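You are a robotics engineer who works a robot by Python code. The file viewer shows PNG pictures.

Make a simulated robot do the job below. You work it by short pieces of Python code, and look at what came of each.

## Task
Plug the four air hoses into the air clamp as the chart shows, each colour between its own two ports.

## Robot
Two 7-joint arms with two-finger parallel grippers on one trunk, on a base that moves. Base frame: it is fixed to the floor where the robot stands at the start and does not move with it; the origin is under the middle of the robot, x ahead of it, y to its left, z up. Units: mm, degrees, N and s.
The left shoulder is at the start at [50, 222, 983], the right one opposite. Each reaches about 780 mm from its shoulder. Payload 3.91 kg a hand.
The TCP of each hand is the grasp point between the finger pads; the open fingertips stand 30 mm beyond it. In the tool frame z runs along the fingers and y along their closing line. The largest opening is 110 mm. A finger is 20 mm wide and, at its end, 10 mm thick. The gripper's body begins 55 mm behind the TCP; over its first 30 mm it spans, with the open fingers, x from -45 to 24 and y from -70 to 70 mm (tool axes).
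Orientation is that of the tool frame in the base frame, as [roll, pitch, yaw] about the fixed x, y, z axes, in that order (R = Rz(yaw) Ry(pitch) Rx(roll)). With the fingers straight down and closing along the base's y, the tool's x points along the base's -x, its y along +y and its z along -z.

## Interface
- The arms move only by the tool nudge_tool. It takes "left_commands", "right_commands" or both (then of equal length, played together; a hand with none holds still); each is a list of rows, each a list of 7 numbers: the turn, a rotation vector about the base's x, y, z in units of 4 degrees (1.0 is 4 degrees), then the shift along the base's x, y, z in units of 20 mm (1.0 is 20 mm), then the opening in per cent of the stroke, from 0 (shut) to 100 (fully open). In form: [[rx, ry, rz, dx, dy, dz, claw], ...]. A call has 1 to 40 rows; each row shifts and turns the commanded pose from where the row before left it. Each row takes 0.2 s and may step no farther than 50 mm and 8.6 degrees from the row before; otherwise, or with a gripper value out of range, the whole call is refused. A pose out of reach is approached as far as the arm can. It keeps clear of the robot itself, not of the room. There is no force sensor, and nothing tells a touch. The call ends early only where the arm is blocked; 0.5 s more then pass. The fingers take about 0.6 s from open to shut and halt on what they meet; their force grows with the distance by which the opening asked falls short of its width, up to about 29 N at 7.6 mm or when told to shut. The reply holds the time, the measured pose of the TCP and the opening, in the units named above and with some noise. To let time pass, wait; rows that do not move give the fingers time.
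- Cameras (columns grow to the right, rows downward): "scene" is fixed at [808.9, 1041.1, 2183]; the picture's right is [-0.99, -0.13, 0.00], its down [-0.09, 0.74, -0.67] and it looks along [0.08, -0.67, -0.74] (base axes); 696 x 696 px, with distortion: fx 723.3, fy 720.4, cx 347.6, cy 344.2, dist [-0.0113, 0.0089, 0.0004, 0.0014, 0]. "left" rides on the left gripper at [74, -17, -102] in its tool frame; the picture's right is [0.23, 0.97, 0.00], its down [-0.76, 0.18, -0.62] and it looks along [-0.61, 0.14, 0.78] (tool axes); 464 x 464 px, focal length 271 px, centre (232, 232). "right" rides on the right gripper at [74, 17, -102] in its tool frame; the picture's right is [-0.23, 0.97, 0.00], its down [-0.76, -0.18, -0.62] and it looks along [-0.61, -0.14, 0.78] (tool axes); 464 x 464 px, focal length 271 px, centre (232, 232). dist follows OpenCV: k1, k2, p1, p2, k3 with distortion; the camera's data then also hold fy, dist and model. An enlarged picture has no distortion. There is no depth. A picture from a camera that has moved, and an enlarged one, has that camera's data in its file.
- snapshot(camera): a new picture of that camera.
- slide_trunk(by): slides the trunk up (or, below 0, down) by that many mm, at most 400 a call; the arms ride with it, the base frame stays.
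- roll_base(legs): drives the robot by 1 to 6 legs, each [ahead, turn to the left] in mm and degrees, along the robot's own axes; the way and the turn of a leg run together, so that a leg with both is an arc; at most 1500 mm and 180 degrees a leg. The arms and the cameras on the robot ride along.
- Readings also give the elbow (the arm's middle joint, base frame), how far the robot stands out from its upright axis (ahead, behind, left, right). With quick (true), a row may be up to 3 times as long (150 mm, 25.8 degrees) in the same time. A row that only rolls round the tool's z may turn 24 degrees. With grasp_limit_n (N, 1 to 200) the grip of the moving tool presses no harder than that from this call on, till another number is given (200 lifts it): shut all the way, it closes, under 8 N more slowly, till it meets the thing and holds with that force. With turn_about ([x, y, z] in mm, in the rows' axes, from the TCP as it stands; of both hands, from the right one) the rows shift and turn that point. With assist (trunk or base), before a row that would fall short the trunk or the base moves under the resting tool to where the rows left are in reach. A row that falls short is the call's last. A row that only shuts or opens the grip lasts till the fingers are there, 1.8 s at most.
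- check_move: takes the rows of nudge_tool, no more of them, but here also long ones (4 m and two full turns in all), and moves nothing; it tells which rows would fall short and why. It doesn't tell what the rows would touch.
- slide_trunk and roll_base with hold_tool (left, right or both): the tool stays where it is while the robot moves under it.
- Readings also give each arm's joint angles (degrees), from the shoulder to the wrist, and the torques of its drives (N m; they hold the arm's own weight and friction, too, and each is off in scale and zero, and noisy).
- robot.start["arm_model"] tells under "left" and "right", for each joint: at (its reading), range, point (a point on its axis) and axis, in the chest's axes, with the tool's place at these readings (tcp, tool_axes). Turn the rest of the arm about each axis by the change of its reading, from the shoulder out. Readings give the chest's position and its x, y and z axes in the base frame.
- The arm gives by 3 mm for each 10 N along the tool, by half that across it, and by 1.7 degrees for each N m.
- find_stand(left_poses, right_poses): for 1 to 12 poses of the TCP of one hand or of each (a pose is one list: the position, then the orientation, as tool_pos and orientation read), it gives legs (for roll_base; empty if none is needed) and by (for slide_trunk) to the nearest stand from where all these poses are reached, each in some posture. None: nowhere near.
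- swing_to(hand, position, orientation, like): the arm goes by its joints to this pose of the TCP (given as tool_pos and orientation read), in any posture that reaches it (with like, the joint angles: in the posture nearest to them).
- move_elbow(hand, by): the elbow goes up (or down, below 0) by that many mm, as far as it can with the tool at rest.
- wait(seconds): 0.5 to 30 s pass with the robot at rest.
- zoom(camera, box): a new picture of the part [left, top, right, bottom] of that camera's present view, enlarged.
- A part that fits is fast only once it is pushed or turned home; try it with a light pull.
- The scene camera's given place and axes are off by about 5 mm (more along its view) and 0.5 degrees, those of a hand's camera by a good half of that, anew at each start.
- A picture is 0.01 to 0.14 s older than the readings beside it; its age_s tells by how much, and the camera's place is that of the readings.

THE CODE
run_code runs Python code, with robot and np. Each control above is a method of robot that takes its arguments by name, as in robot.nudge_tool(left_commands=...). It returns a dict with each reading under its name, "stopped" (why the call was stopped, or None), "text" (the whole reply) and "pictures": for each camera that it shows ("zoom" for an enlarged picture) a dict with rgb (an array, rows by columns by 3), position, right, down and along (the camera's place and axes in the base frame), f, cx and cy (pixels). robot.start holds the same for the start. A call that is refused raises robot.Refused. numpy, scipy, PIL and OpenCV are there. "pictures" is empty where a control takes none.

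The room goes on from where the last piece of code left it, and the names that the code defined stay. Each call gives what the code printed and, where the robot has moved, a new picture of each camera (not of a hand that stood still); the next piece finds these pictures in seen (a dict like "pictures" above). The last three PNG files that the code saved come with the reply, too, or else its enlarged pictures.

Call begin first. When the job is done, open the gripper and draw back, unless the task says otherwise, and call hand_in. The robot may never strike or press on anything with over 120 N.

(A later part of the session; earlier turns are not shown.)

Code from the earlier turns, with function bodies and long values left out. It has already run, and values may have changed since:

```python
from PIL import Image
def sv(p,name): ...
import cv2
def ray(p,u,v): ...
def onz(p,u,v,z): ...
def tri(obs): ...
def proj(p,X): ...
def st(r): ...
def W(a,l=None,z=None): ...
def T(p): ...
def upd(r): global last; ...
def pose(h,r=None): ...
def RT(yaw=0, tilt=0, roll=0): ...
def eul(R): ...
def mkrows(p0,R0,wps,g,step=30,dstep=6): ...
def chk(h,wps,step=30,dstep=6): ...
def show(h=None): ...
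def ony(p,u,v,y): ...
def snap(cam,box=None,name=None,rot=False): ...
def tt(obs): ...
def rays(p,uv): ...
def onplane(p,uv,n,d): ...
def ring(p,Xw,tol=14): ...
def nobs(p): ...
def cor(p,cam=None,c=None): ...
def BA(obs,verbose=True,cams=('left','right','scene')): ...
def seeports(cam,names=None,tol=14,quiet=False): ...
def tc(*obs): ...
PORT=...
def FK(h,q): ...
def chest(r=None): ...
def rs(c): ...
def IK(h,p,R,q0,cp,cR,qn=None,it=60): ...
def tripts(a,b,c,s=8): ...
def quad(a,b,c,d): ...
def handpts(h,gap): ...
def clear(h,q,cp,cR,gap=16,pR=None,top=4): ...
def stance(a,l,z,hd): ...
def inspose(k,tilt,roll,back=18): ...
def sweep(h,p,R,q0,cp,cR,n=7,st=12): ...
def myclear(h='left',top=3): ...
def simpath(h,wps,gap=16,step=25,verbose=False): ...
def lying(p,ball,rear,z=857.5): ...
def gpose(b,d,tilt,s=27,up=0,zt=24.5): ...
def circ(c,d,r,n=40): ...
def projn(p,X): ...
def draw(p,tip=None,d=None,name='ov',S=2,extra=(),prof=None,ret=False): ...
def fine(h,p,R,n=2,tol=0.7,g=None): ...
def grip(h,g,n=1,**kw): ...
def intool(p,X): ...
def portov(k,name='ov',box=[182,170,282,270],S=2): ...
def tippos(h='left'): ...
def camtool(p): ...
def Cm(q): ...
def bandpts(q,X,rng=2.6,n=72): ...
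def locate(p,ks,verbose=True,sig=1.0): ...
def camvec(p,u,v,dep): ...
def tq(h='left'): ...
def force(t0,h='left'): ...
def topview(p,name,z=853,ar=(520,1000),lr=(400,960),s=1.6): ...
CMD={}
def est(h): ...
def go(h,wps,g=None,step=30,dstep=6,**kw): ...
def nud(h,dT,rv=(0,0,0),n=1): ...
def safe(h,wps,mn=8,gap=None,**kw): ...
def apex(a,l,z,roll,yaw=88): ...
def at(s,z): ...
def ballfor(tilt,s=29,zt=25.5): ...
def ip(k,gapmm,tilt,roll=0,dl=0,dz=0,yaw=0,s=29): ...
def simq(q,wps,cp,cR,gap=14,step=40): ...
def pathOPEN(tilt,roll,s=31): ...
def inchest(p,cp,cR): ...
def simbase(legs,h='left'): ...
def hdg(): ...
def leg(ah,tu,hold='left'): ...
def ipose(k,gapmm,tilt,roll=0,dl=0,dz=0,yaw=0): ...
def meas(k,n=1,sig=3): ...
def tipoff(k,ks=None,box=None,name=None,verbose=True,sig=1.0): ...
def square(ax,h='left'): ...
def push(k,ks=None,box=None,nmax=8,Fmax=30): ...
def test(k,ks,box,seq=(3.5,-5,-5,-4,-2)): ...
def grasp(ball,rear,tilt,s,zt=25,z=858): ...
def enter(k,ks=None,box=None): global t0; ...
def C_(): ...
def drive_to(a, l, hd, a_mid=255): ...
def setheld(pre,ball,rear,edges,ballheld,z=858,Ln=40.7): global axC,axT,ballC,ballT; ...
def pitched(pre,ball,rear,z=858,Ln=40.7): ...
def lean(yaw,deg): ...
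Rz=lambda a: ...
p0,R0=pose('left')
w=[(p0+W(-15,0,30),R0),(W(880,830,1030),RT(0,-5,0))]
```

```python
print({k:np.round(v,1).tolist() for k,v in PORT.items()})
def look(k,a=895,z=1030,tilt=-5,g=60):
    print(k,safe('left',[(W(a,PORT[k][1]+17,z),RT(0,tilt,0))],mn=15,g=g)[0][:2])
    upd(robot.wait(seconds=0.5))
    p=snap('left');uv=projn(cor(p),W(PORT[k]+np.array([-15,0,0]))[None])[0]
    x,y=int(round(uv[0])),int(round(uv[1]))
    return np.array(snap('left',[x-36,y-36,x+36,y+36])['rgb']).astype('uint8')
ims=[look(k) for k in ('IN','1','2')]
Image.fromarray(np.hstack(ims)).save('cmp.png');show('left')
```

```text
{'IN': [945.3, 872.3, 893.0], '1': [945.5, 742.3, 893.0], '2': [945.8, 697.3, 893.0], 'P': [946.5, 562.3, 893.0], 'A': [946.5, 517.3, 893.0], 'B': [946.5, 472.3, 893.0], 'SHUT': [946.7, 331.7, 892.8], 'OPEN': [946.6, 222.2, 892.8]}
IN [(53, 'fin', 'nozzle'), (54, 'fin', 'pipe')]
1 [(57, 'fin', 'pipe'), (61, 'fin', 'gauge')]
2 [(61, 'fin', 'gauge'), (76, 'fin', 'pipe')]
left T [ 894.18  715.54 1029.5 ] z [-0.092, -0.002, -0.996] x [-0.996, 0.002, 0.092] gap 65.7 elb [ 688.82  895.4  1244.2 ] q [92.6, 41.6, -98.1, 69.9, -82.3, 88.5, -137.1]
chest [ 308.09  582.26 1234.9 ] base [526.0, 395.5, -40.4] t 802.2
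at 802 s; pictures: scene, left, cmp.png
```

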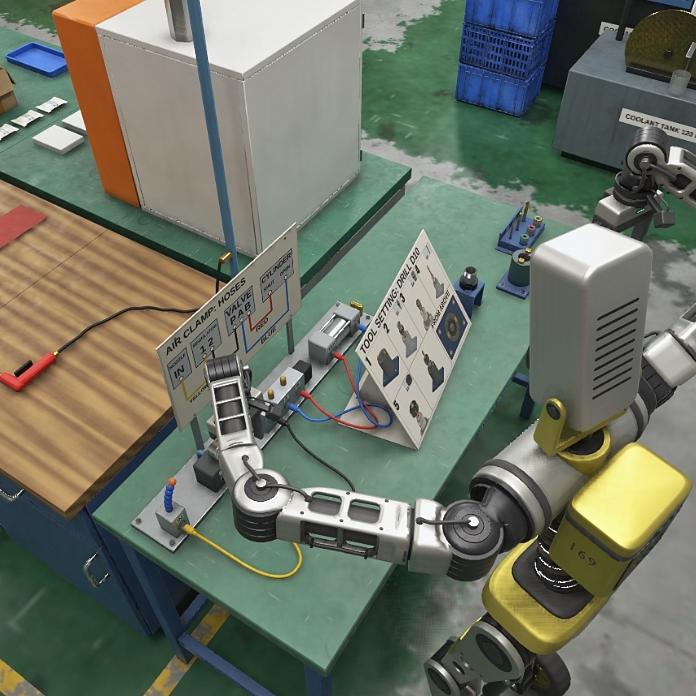

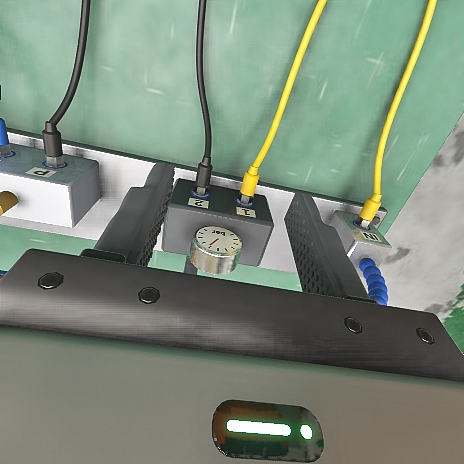

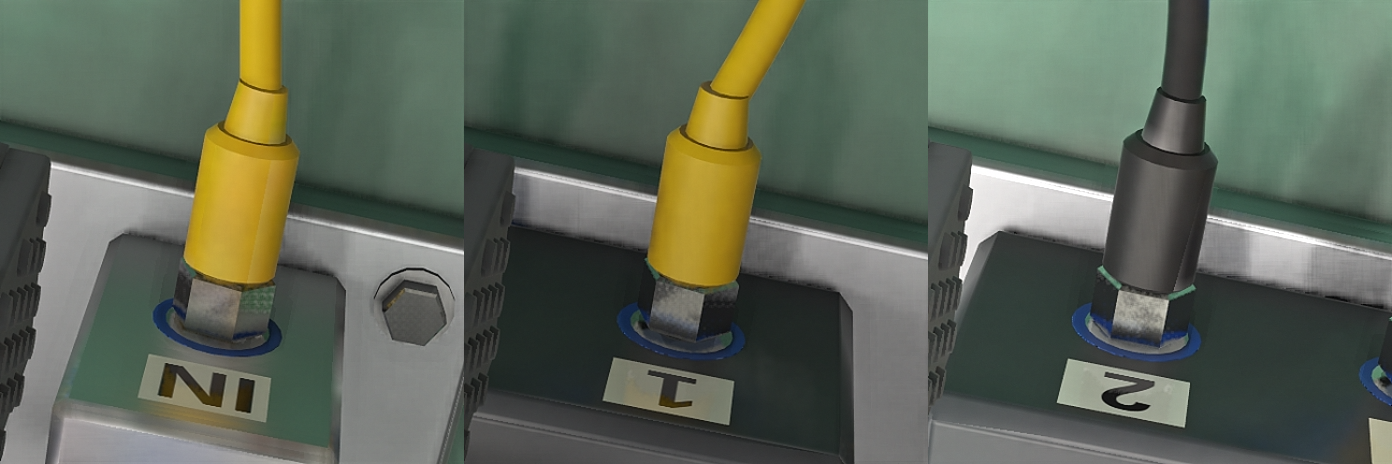

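```python
w=[(W(870,650,1080),RT(-10,5,0))]
print(chk('left',w)[:100],simpath('left',w,66))
safe('left',w,mn=20);upd(robot.wait(seconds=0.5))
p=snap('left')
def zk(c,h):
    uv=projn(cor(p),W(np.array(c))[None])[0];x,y=int(round(uv[0])),int(round(uv[1]));print(x,y)
    x=min(max(x,h),464-h);y=min(max(y,h),464-h)
    return np.array(snap('left',[x-h,y-h,x+h,y+h])['rgb']).astype('uint8')[::-1,::-1]
Image.fromarray(np.hstack([zk(PORT['A'],55),zk((PORT['SHUT']+PORT['OPEN'])/2,40)])).save('cmp.png')
snap('scene',[145,215,345,435],'chart')
snap('scene',[240,300,420,480],'hoses')
```

```text
every row is in reach ([(71, 'fin', 'gauge'), (91, 'fore', 'chart'), (93, 'body', 'chart'), (98, 'fin', 'reg')], [99.0, 40.0, -97.0, 85.0, -87.0, 86.0, -130.0])
116 158
-99 144
at 804 s; pictures: scene, left, cmp.png, chart.png, hoses.png
```

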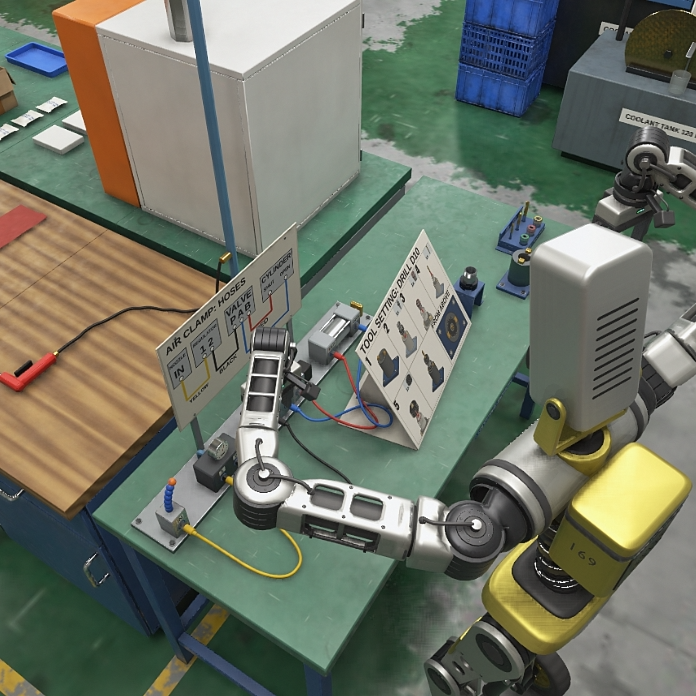

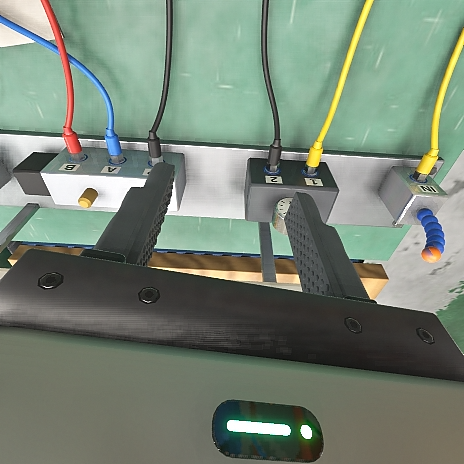

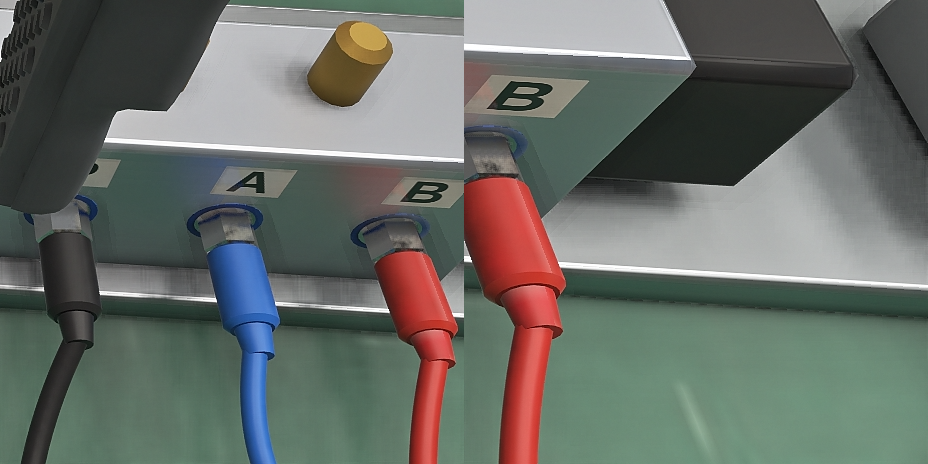

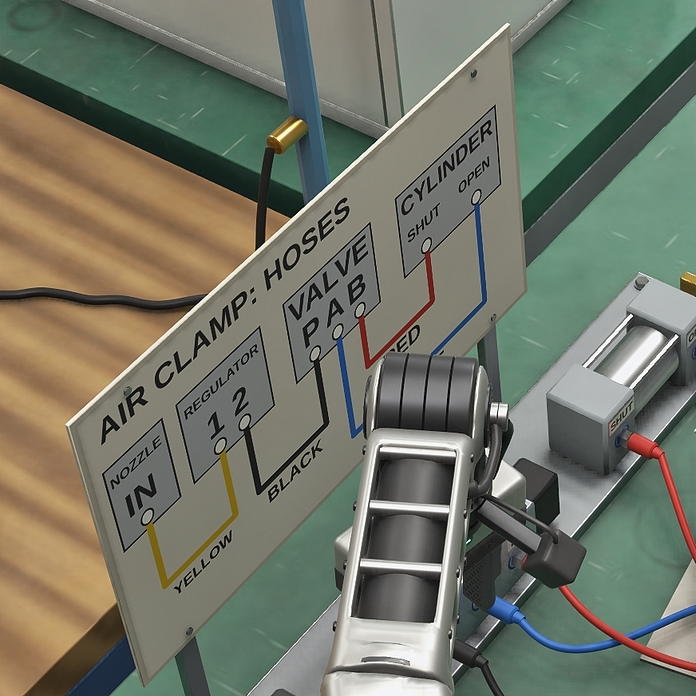

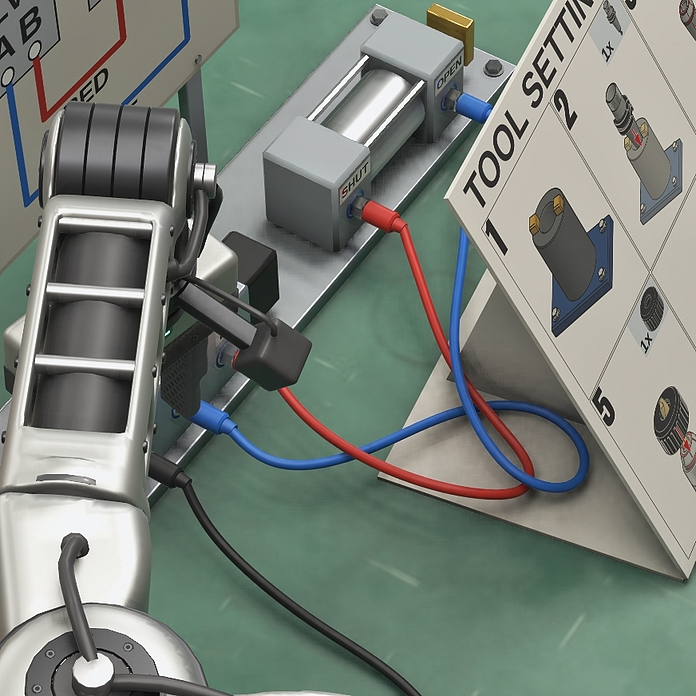

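```python
w=[(W(760,760,1110),RT(0,20,0)),(W(690,860,1110),RT(0,30,0))]
print(chk('left',w)[:200],simpath('left',w,110))
safe('left',w,mn=20,g=100);upd(robot.wait(seconds=2));show('left');show('right')
s0=np.array(robot.start['pictures']['scene']['rgb']).astype('uint8');s1=np.array(snap('scene')['rgb']).astype('uint8')
cr=lambda s:cv2.resize(s[160:680,80:580],None,fx=1.4,fy=1.4,interpolation=cv2.INTER_CUBIC)
Image.fromarray(np.hstack([cr(s0),cr(s1)])).save('cmp.png')
snap('scene',[140,290,430,600],'final')
```

```text
left hand would fall short: row 10, 11 (row 10: joint 4 at its end (1 is at the shoulder); short by 9.0 mm and 1.0 degrees; the last pose is in reach with the trunk moved by -100.0 mm; with assist the ([(-27, 'ik', 'fail'), (117, 'fin', 'gauge'), (126, 'fin', 'card'), (133, 'body', 'card')], [109.0, 109.0, -94.0, 144.0, -105.0, 85.0, -126.0])
REFUSED left hand would fall short: row 10, 11 (row 10: joint 4 at its end (1 is at the shoulder); short by 9.0 mm and 1.0 degrees; the last pose is in reach with the trunk moved by -100.0 mm; with assist the robot looks for a place from which the rows are in reach) ([(-27, 'ik', 'fail'), (119, 'fin', 'gauge'), (133, 'body', 'card'), (135, 'body', 'chart')], [109.0, 109.0, -94.0, 144.0, -105.0, 85.0, -126.0])
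Traceback (most recent call last):
  File "code149", line 3, in <module>
    safe('left',w,mn=20,g=100);upd(robot.wait(seconds=2));show('left');show('right')
    ~~~~^^^^^^^^^^^^^^^^^^^^^^
  File "code51", line 6, in safe
    print('REFUSED',t,s);raise RuntimeError('unsafe')
                         ^^^^^^^^^^^^^^^^^^^^^^^^^^^^
RuntimeError: unsafe
at 804 s; pictures: scene
```

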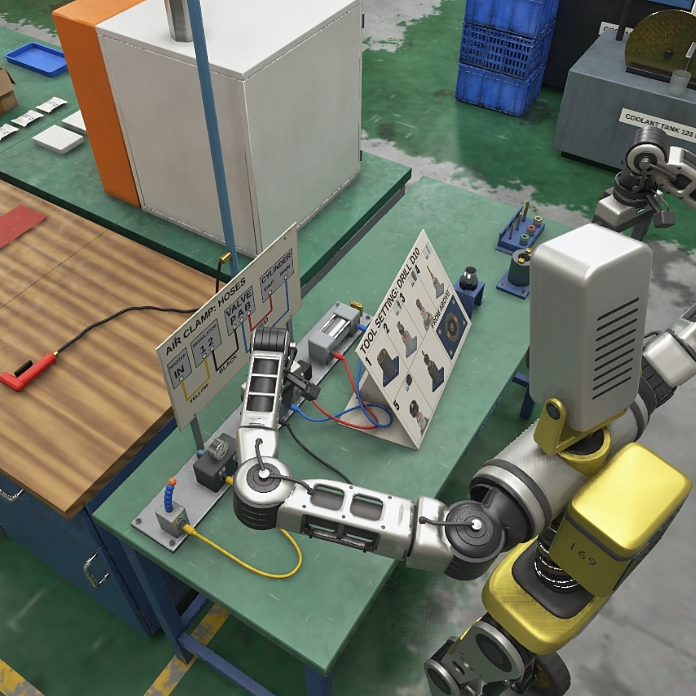

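```python
w=[(W(780,760,1110),RT(0,15,0)),(W(740,860,1110),RT(0,18,0))]
print(chk('left',w)[:200],simpath('left',w,110))
safe('left',w,mn=20,g=100);upd(robot.wait(seconds=2));show('left');show('right')
s0=np.array(robot.start['pictures']['scene']['rgb']).astype('uint8');s1=np.array(snap('scene')['rgb']).astype('uint8')
cr=lambda s:cv2.resize(s[160:680,80:580],None,fx=1.4,fy=1.4,interpolation=cv2.INTER_CUBIC)
Image.fromarray(np.hstack([cr(s0),cr(s1)])).save('cmp.png')
snap('scene',[140,290,430,580],'final')
```

```text
every row is in reach ([(117, 'fin', 'gauge'), (129, 'fin', 'card'), (134, 'body', 'chart'), (136, 'body', 'card')], [108.0, 94.0, -94.0, 130.0, -96.0, 90.0, -129.0])
left T [ 738.53  859.55 1107.7 ] z [0.314, 0.003, -0.949] x [-0.949, -0.0, -0.314] gap 110.0 elb [ 493.42 1070.97 1233.1 ] q [106.4, 94.1, -93.1, 130.4, -96.7, 89.5, -128.9]
chest [ 308.09  582.26 1234.4 ] base [526.0, 395.5, -40.4] t 808.9
right T [ 431.07  179.16 1350.6 ] z [-0.004, 0.004, -1.0] x [-0.911, 0.412, 0.005] gap 110.1 elb [ 178.23  140.48 1408.5 ] q [24.1, 126.4, 16.9, 107.6, -39.7, 114.6, -144.3]
chest [ 308.09  582.26 1234.4 ] base [526.0, 395.5, -40.4] t 808.9
at 809 s; pictures: scene, left, cmp.png, final.png
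```

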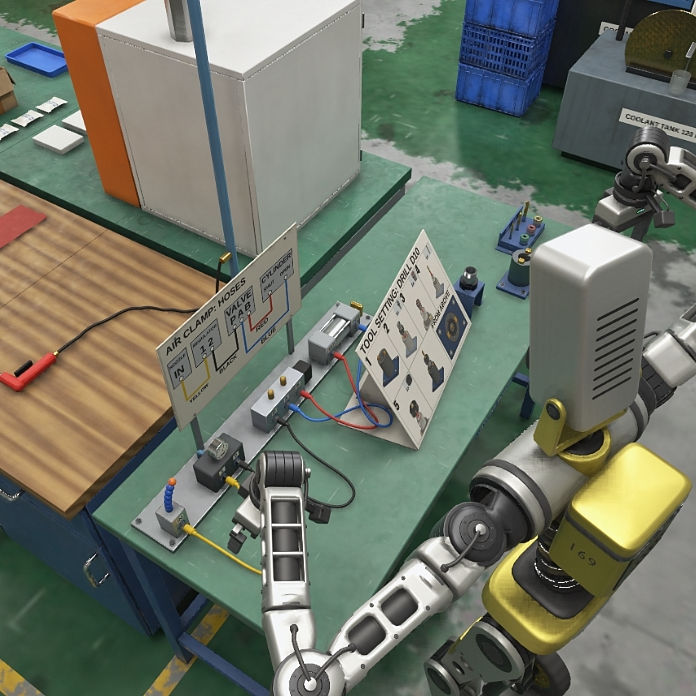

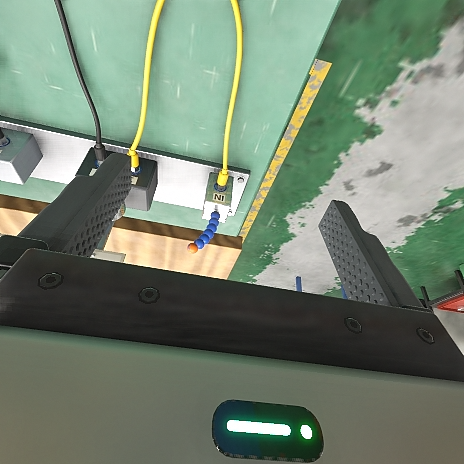

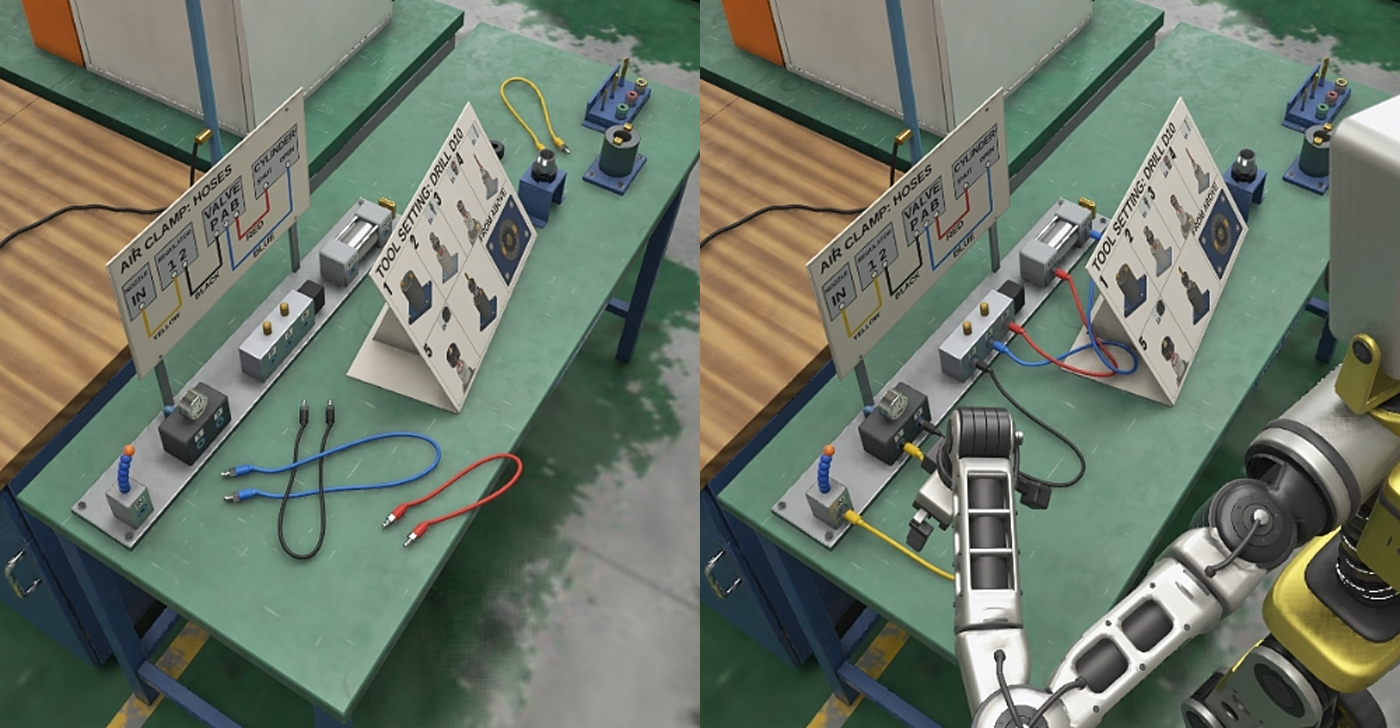

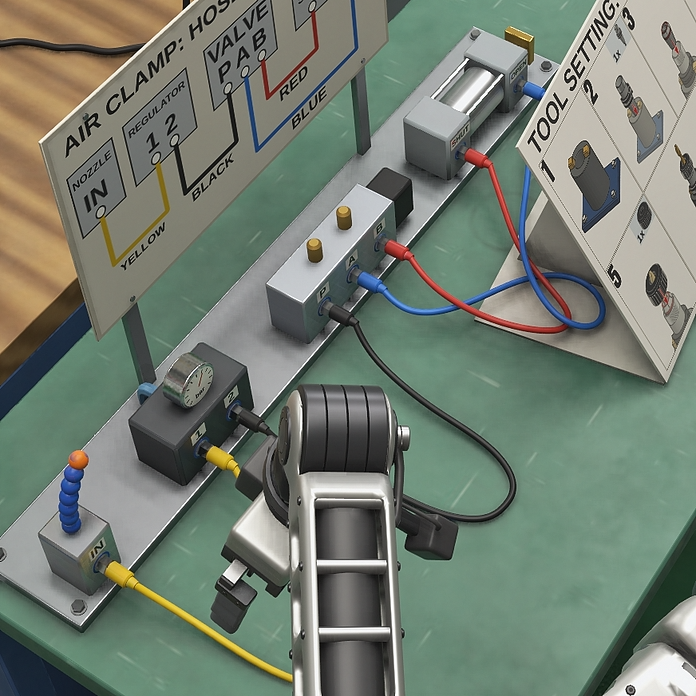

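```python
q0=robot.start['pictures']['scene']
N=T(onz(cor(q0) if 'tool' in q0 else q0,432,266,860));print('nut',N)
pr=snap('right');print(projn(cor(pr),W(N)[None]))
p0,R0=pose('right');print(T(p0))
for w in ([(W(520,60,1350),RT(-24,20,0))],[(W(560,0,1330),RT(-24,25,0))],[(W(600,0,1300),RT(0,25,0))]):
    print(chk('right',w)[:200],simpath('right',w,110))
```

```text
nut [890.95 -95.33 860.  ]
[[251.92 267.56]]
[ 431.07  179.16 1350.6 ]
every row is in reach ([(362, 'fin', 'card'), (406, 'fin', 'chuck'), (413, 'upper', 'table'), (418, 'fin', 'fixture')], [15.0, 120.0, 17.0, 94.0, -63.0, 99.0, -161.0])
every row is in reach ([(326, 'fin', 'card'), (361, 'fin', 'chuck'), (372, 'fin', 'fixture'), (393, 'body', 'card')], [5.0, 118.0, 18.0, 85.0, -67.0, 89.0, -169.0])
right hand would fall short: row 7, 8, 9 (row 7: joint 7 at its end (1 is at the shoulder); short by 14.0 mm and 2.0 degrees; another posture of the arm reaches the last pose; with assist the robot lo ([(-18, 'ik', 'fail'), (286, 'fin', 'card'), (324, 'fin', 'chuck'), (325, 'fin', 'fixture')], [-32.0, 107.0, 63.0, 78.0, -75.0, 97.0, -172.0])
at 809 s; pictures: scene
```

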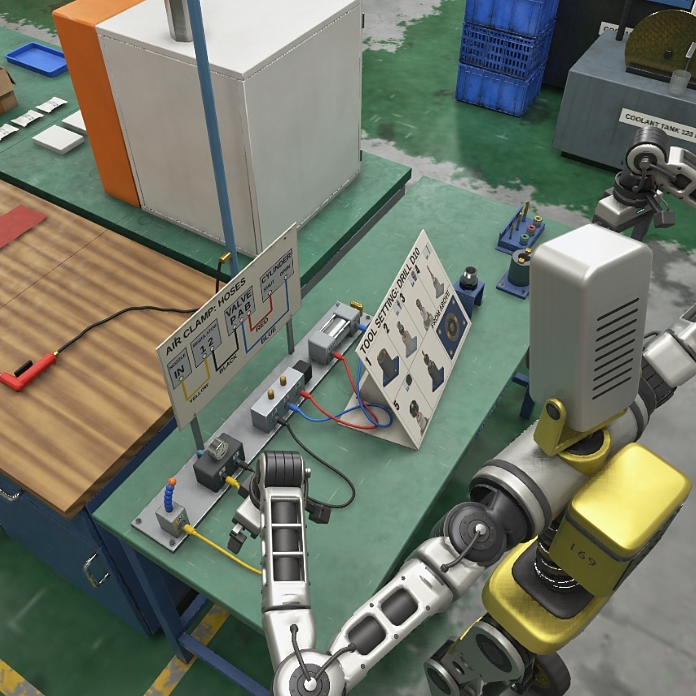

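```python
safe('right',[(W(520,60,1350),RT(-24,20,0))],mn=50);upd(robot.wait(seconds=0.5))
pr=snap('right');print(projn(cor(pr),W(N)[None]))
tv=topview(pr,'top',ar=(600,1050),lr=(-350,150),s=1.6,z=860)
x,y=projn(cor(pr),W(N)[None])[0].astype(int);snap('right',[int(x-40),int(y-40),int(x+40),int(y+40)],'nut')
```

```text
[[254.36 149.64]]
at 811 s; pictures: scene, right, top.png, nut.png
```

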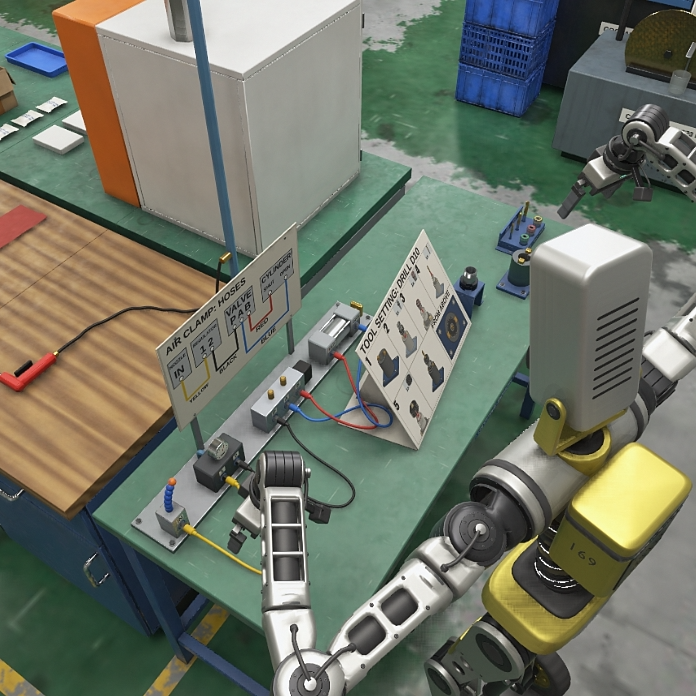

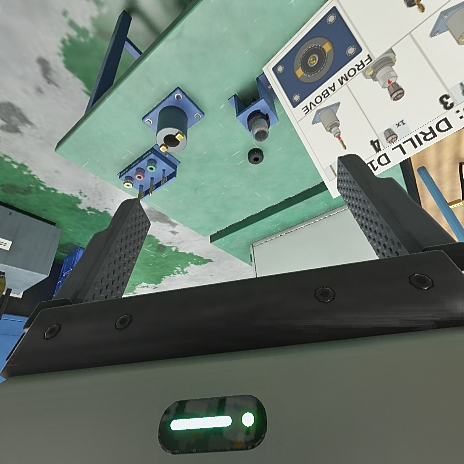

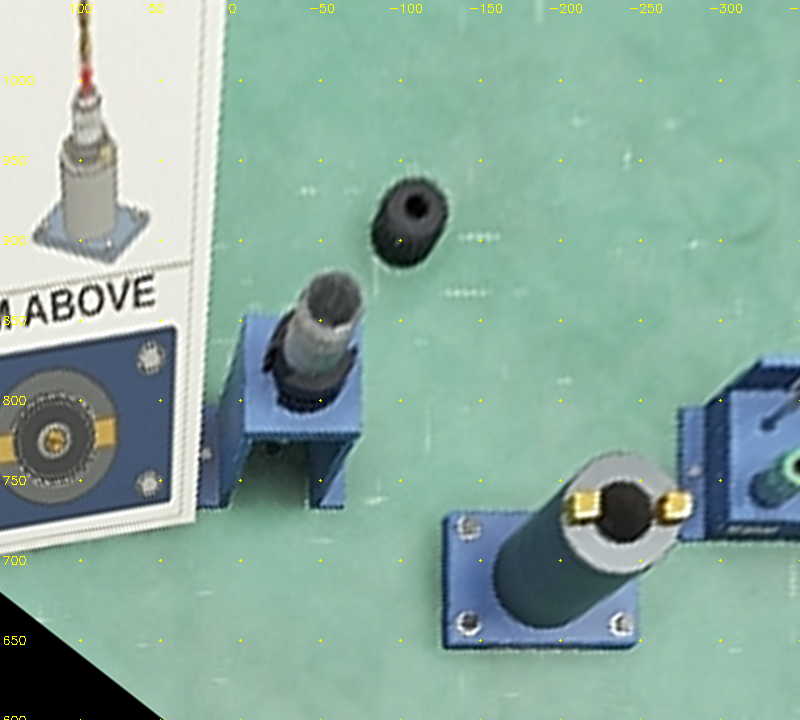

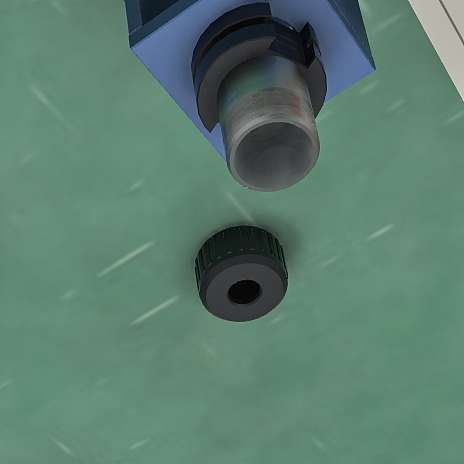

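Request:
hand_in()

```text
Handed in.
```

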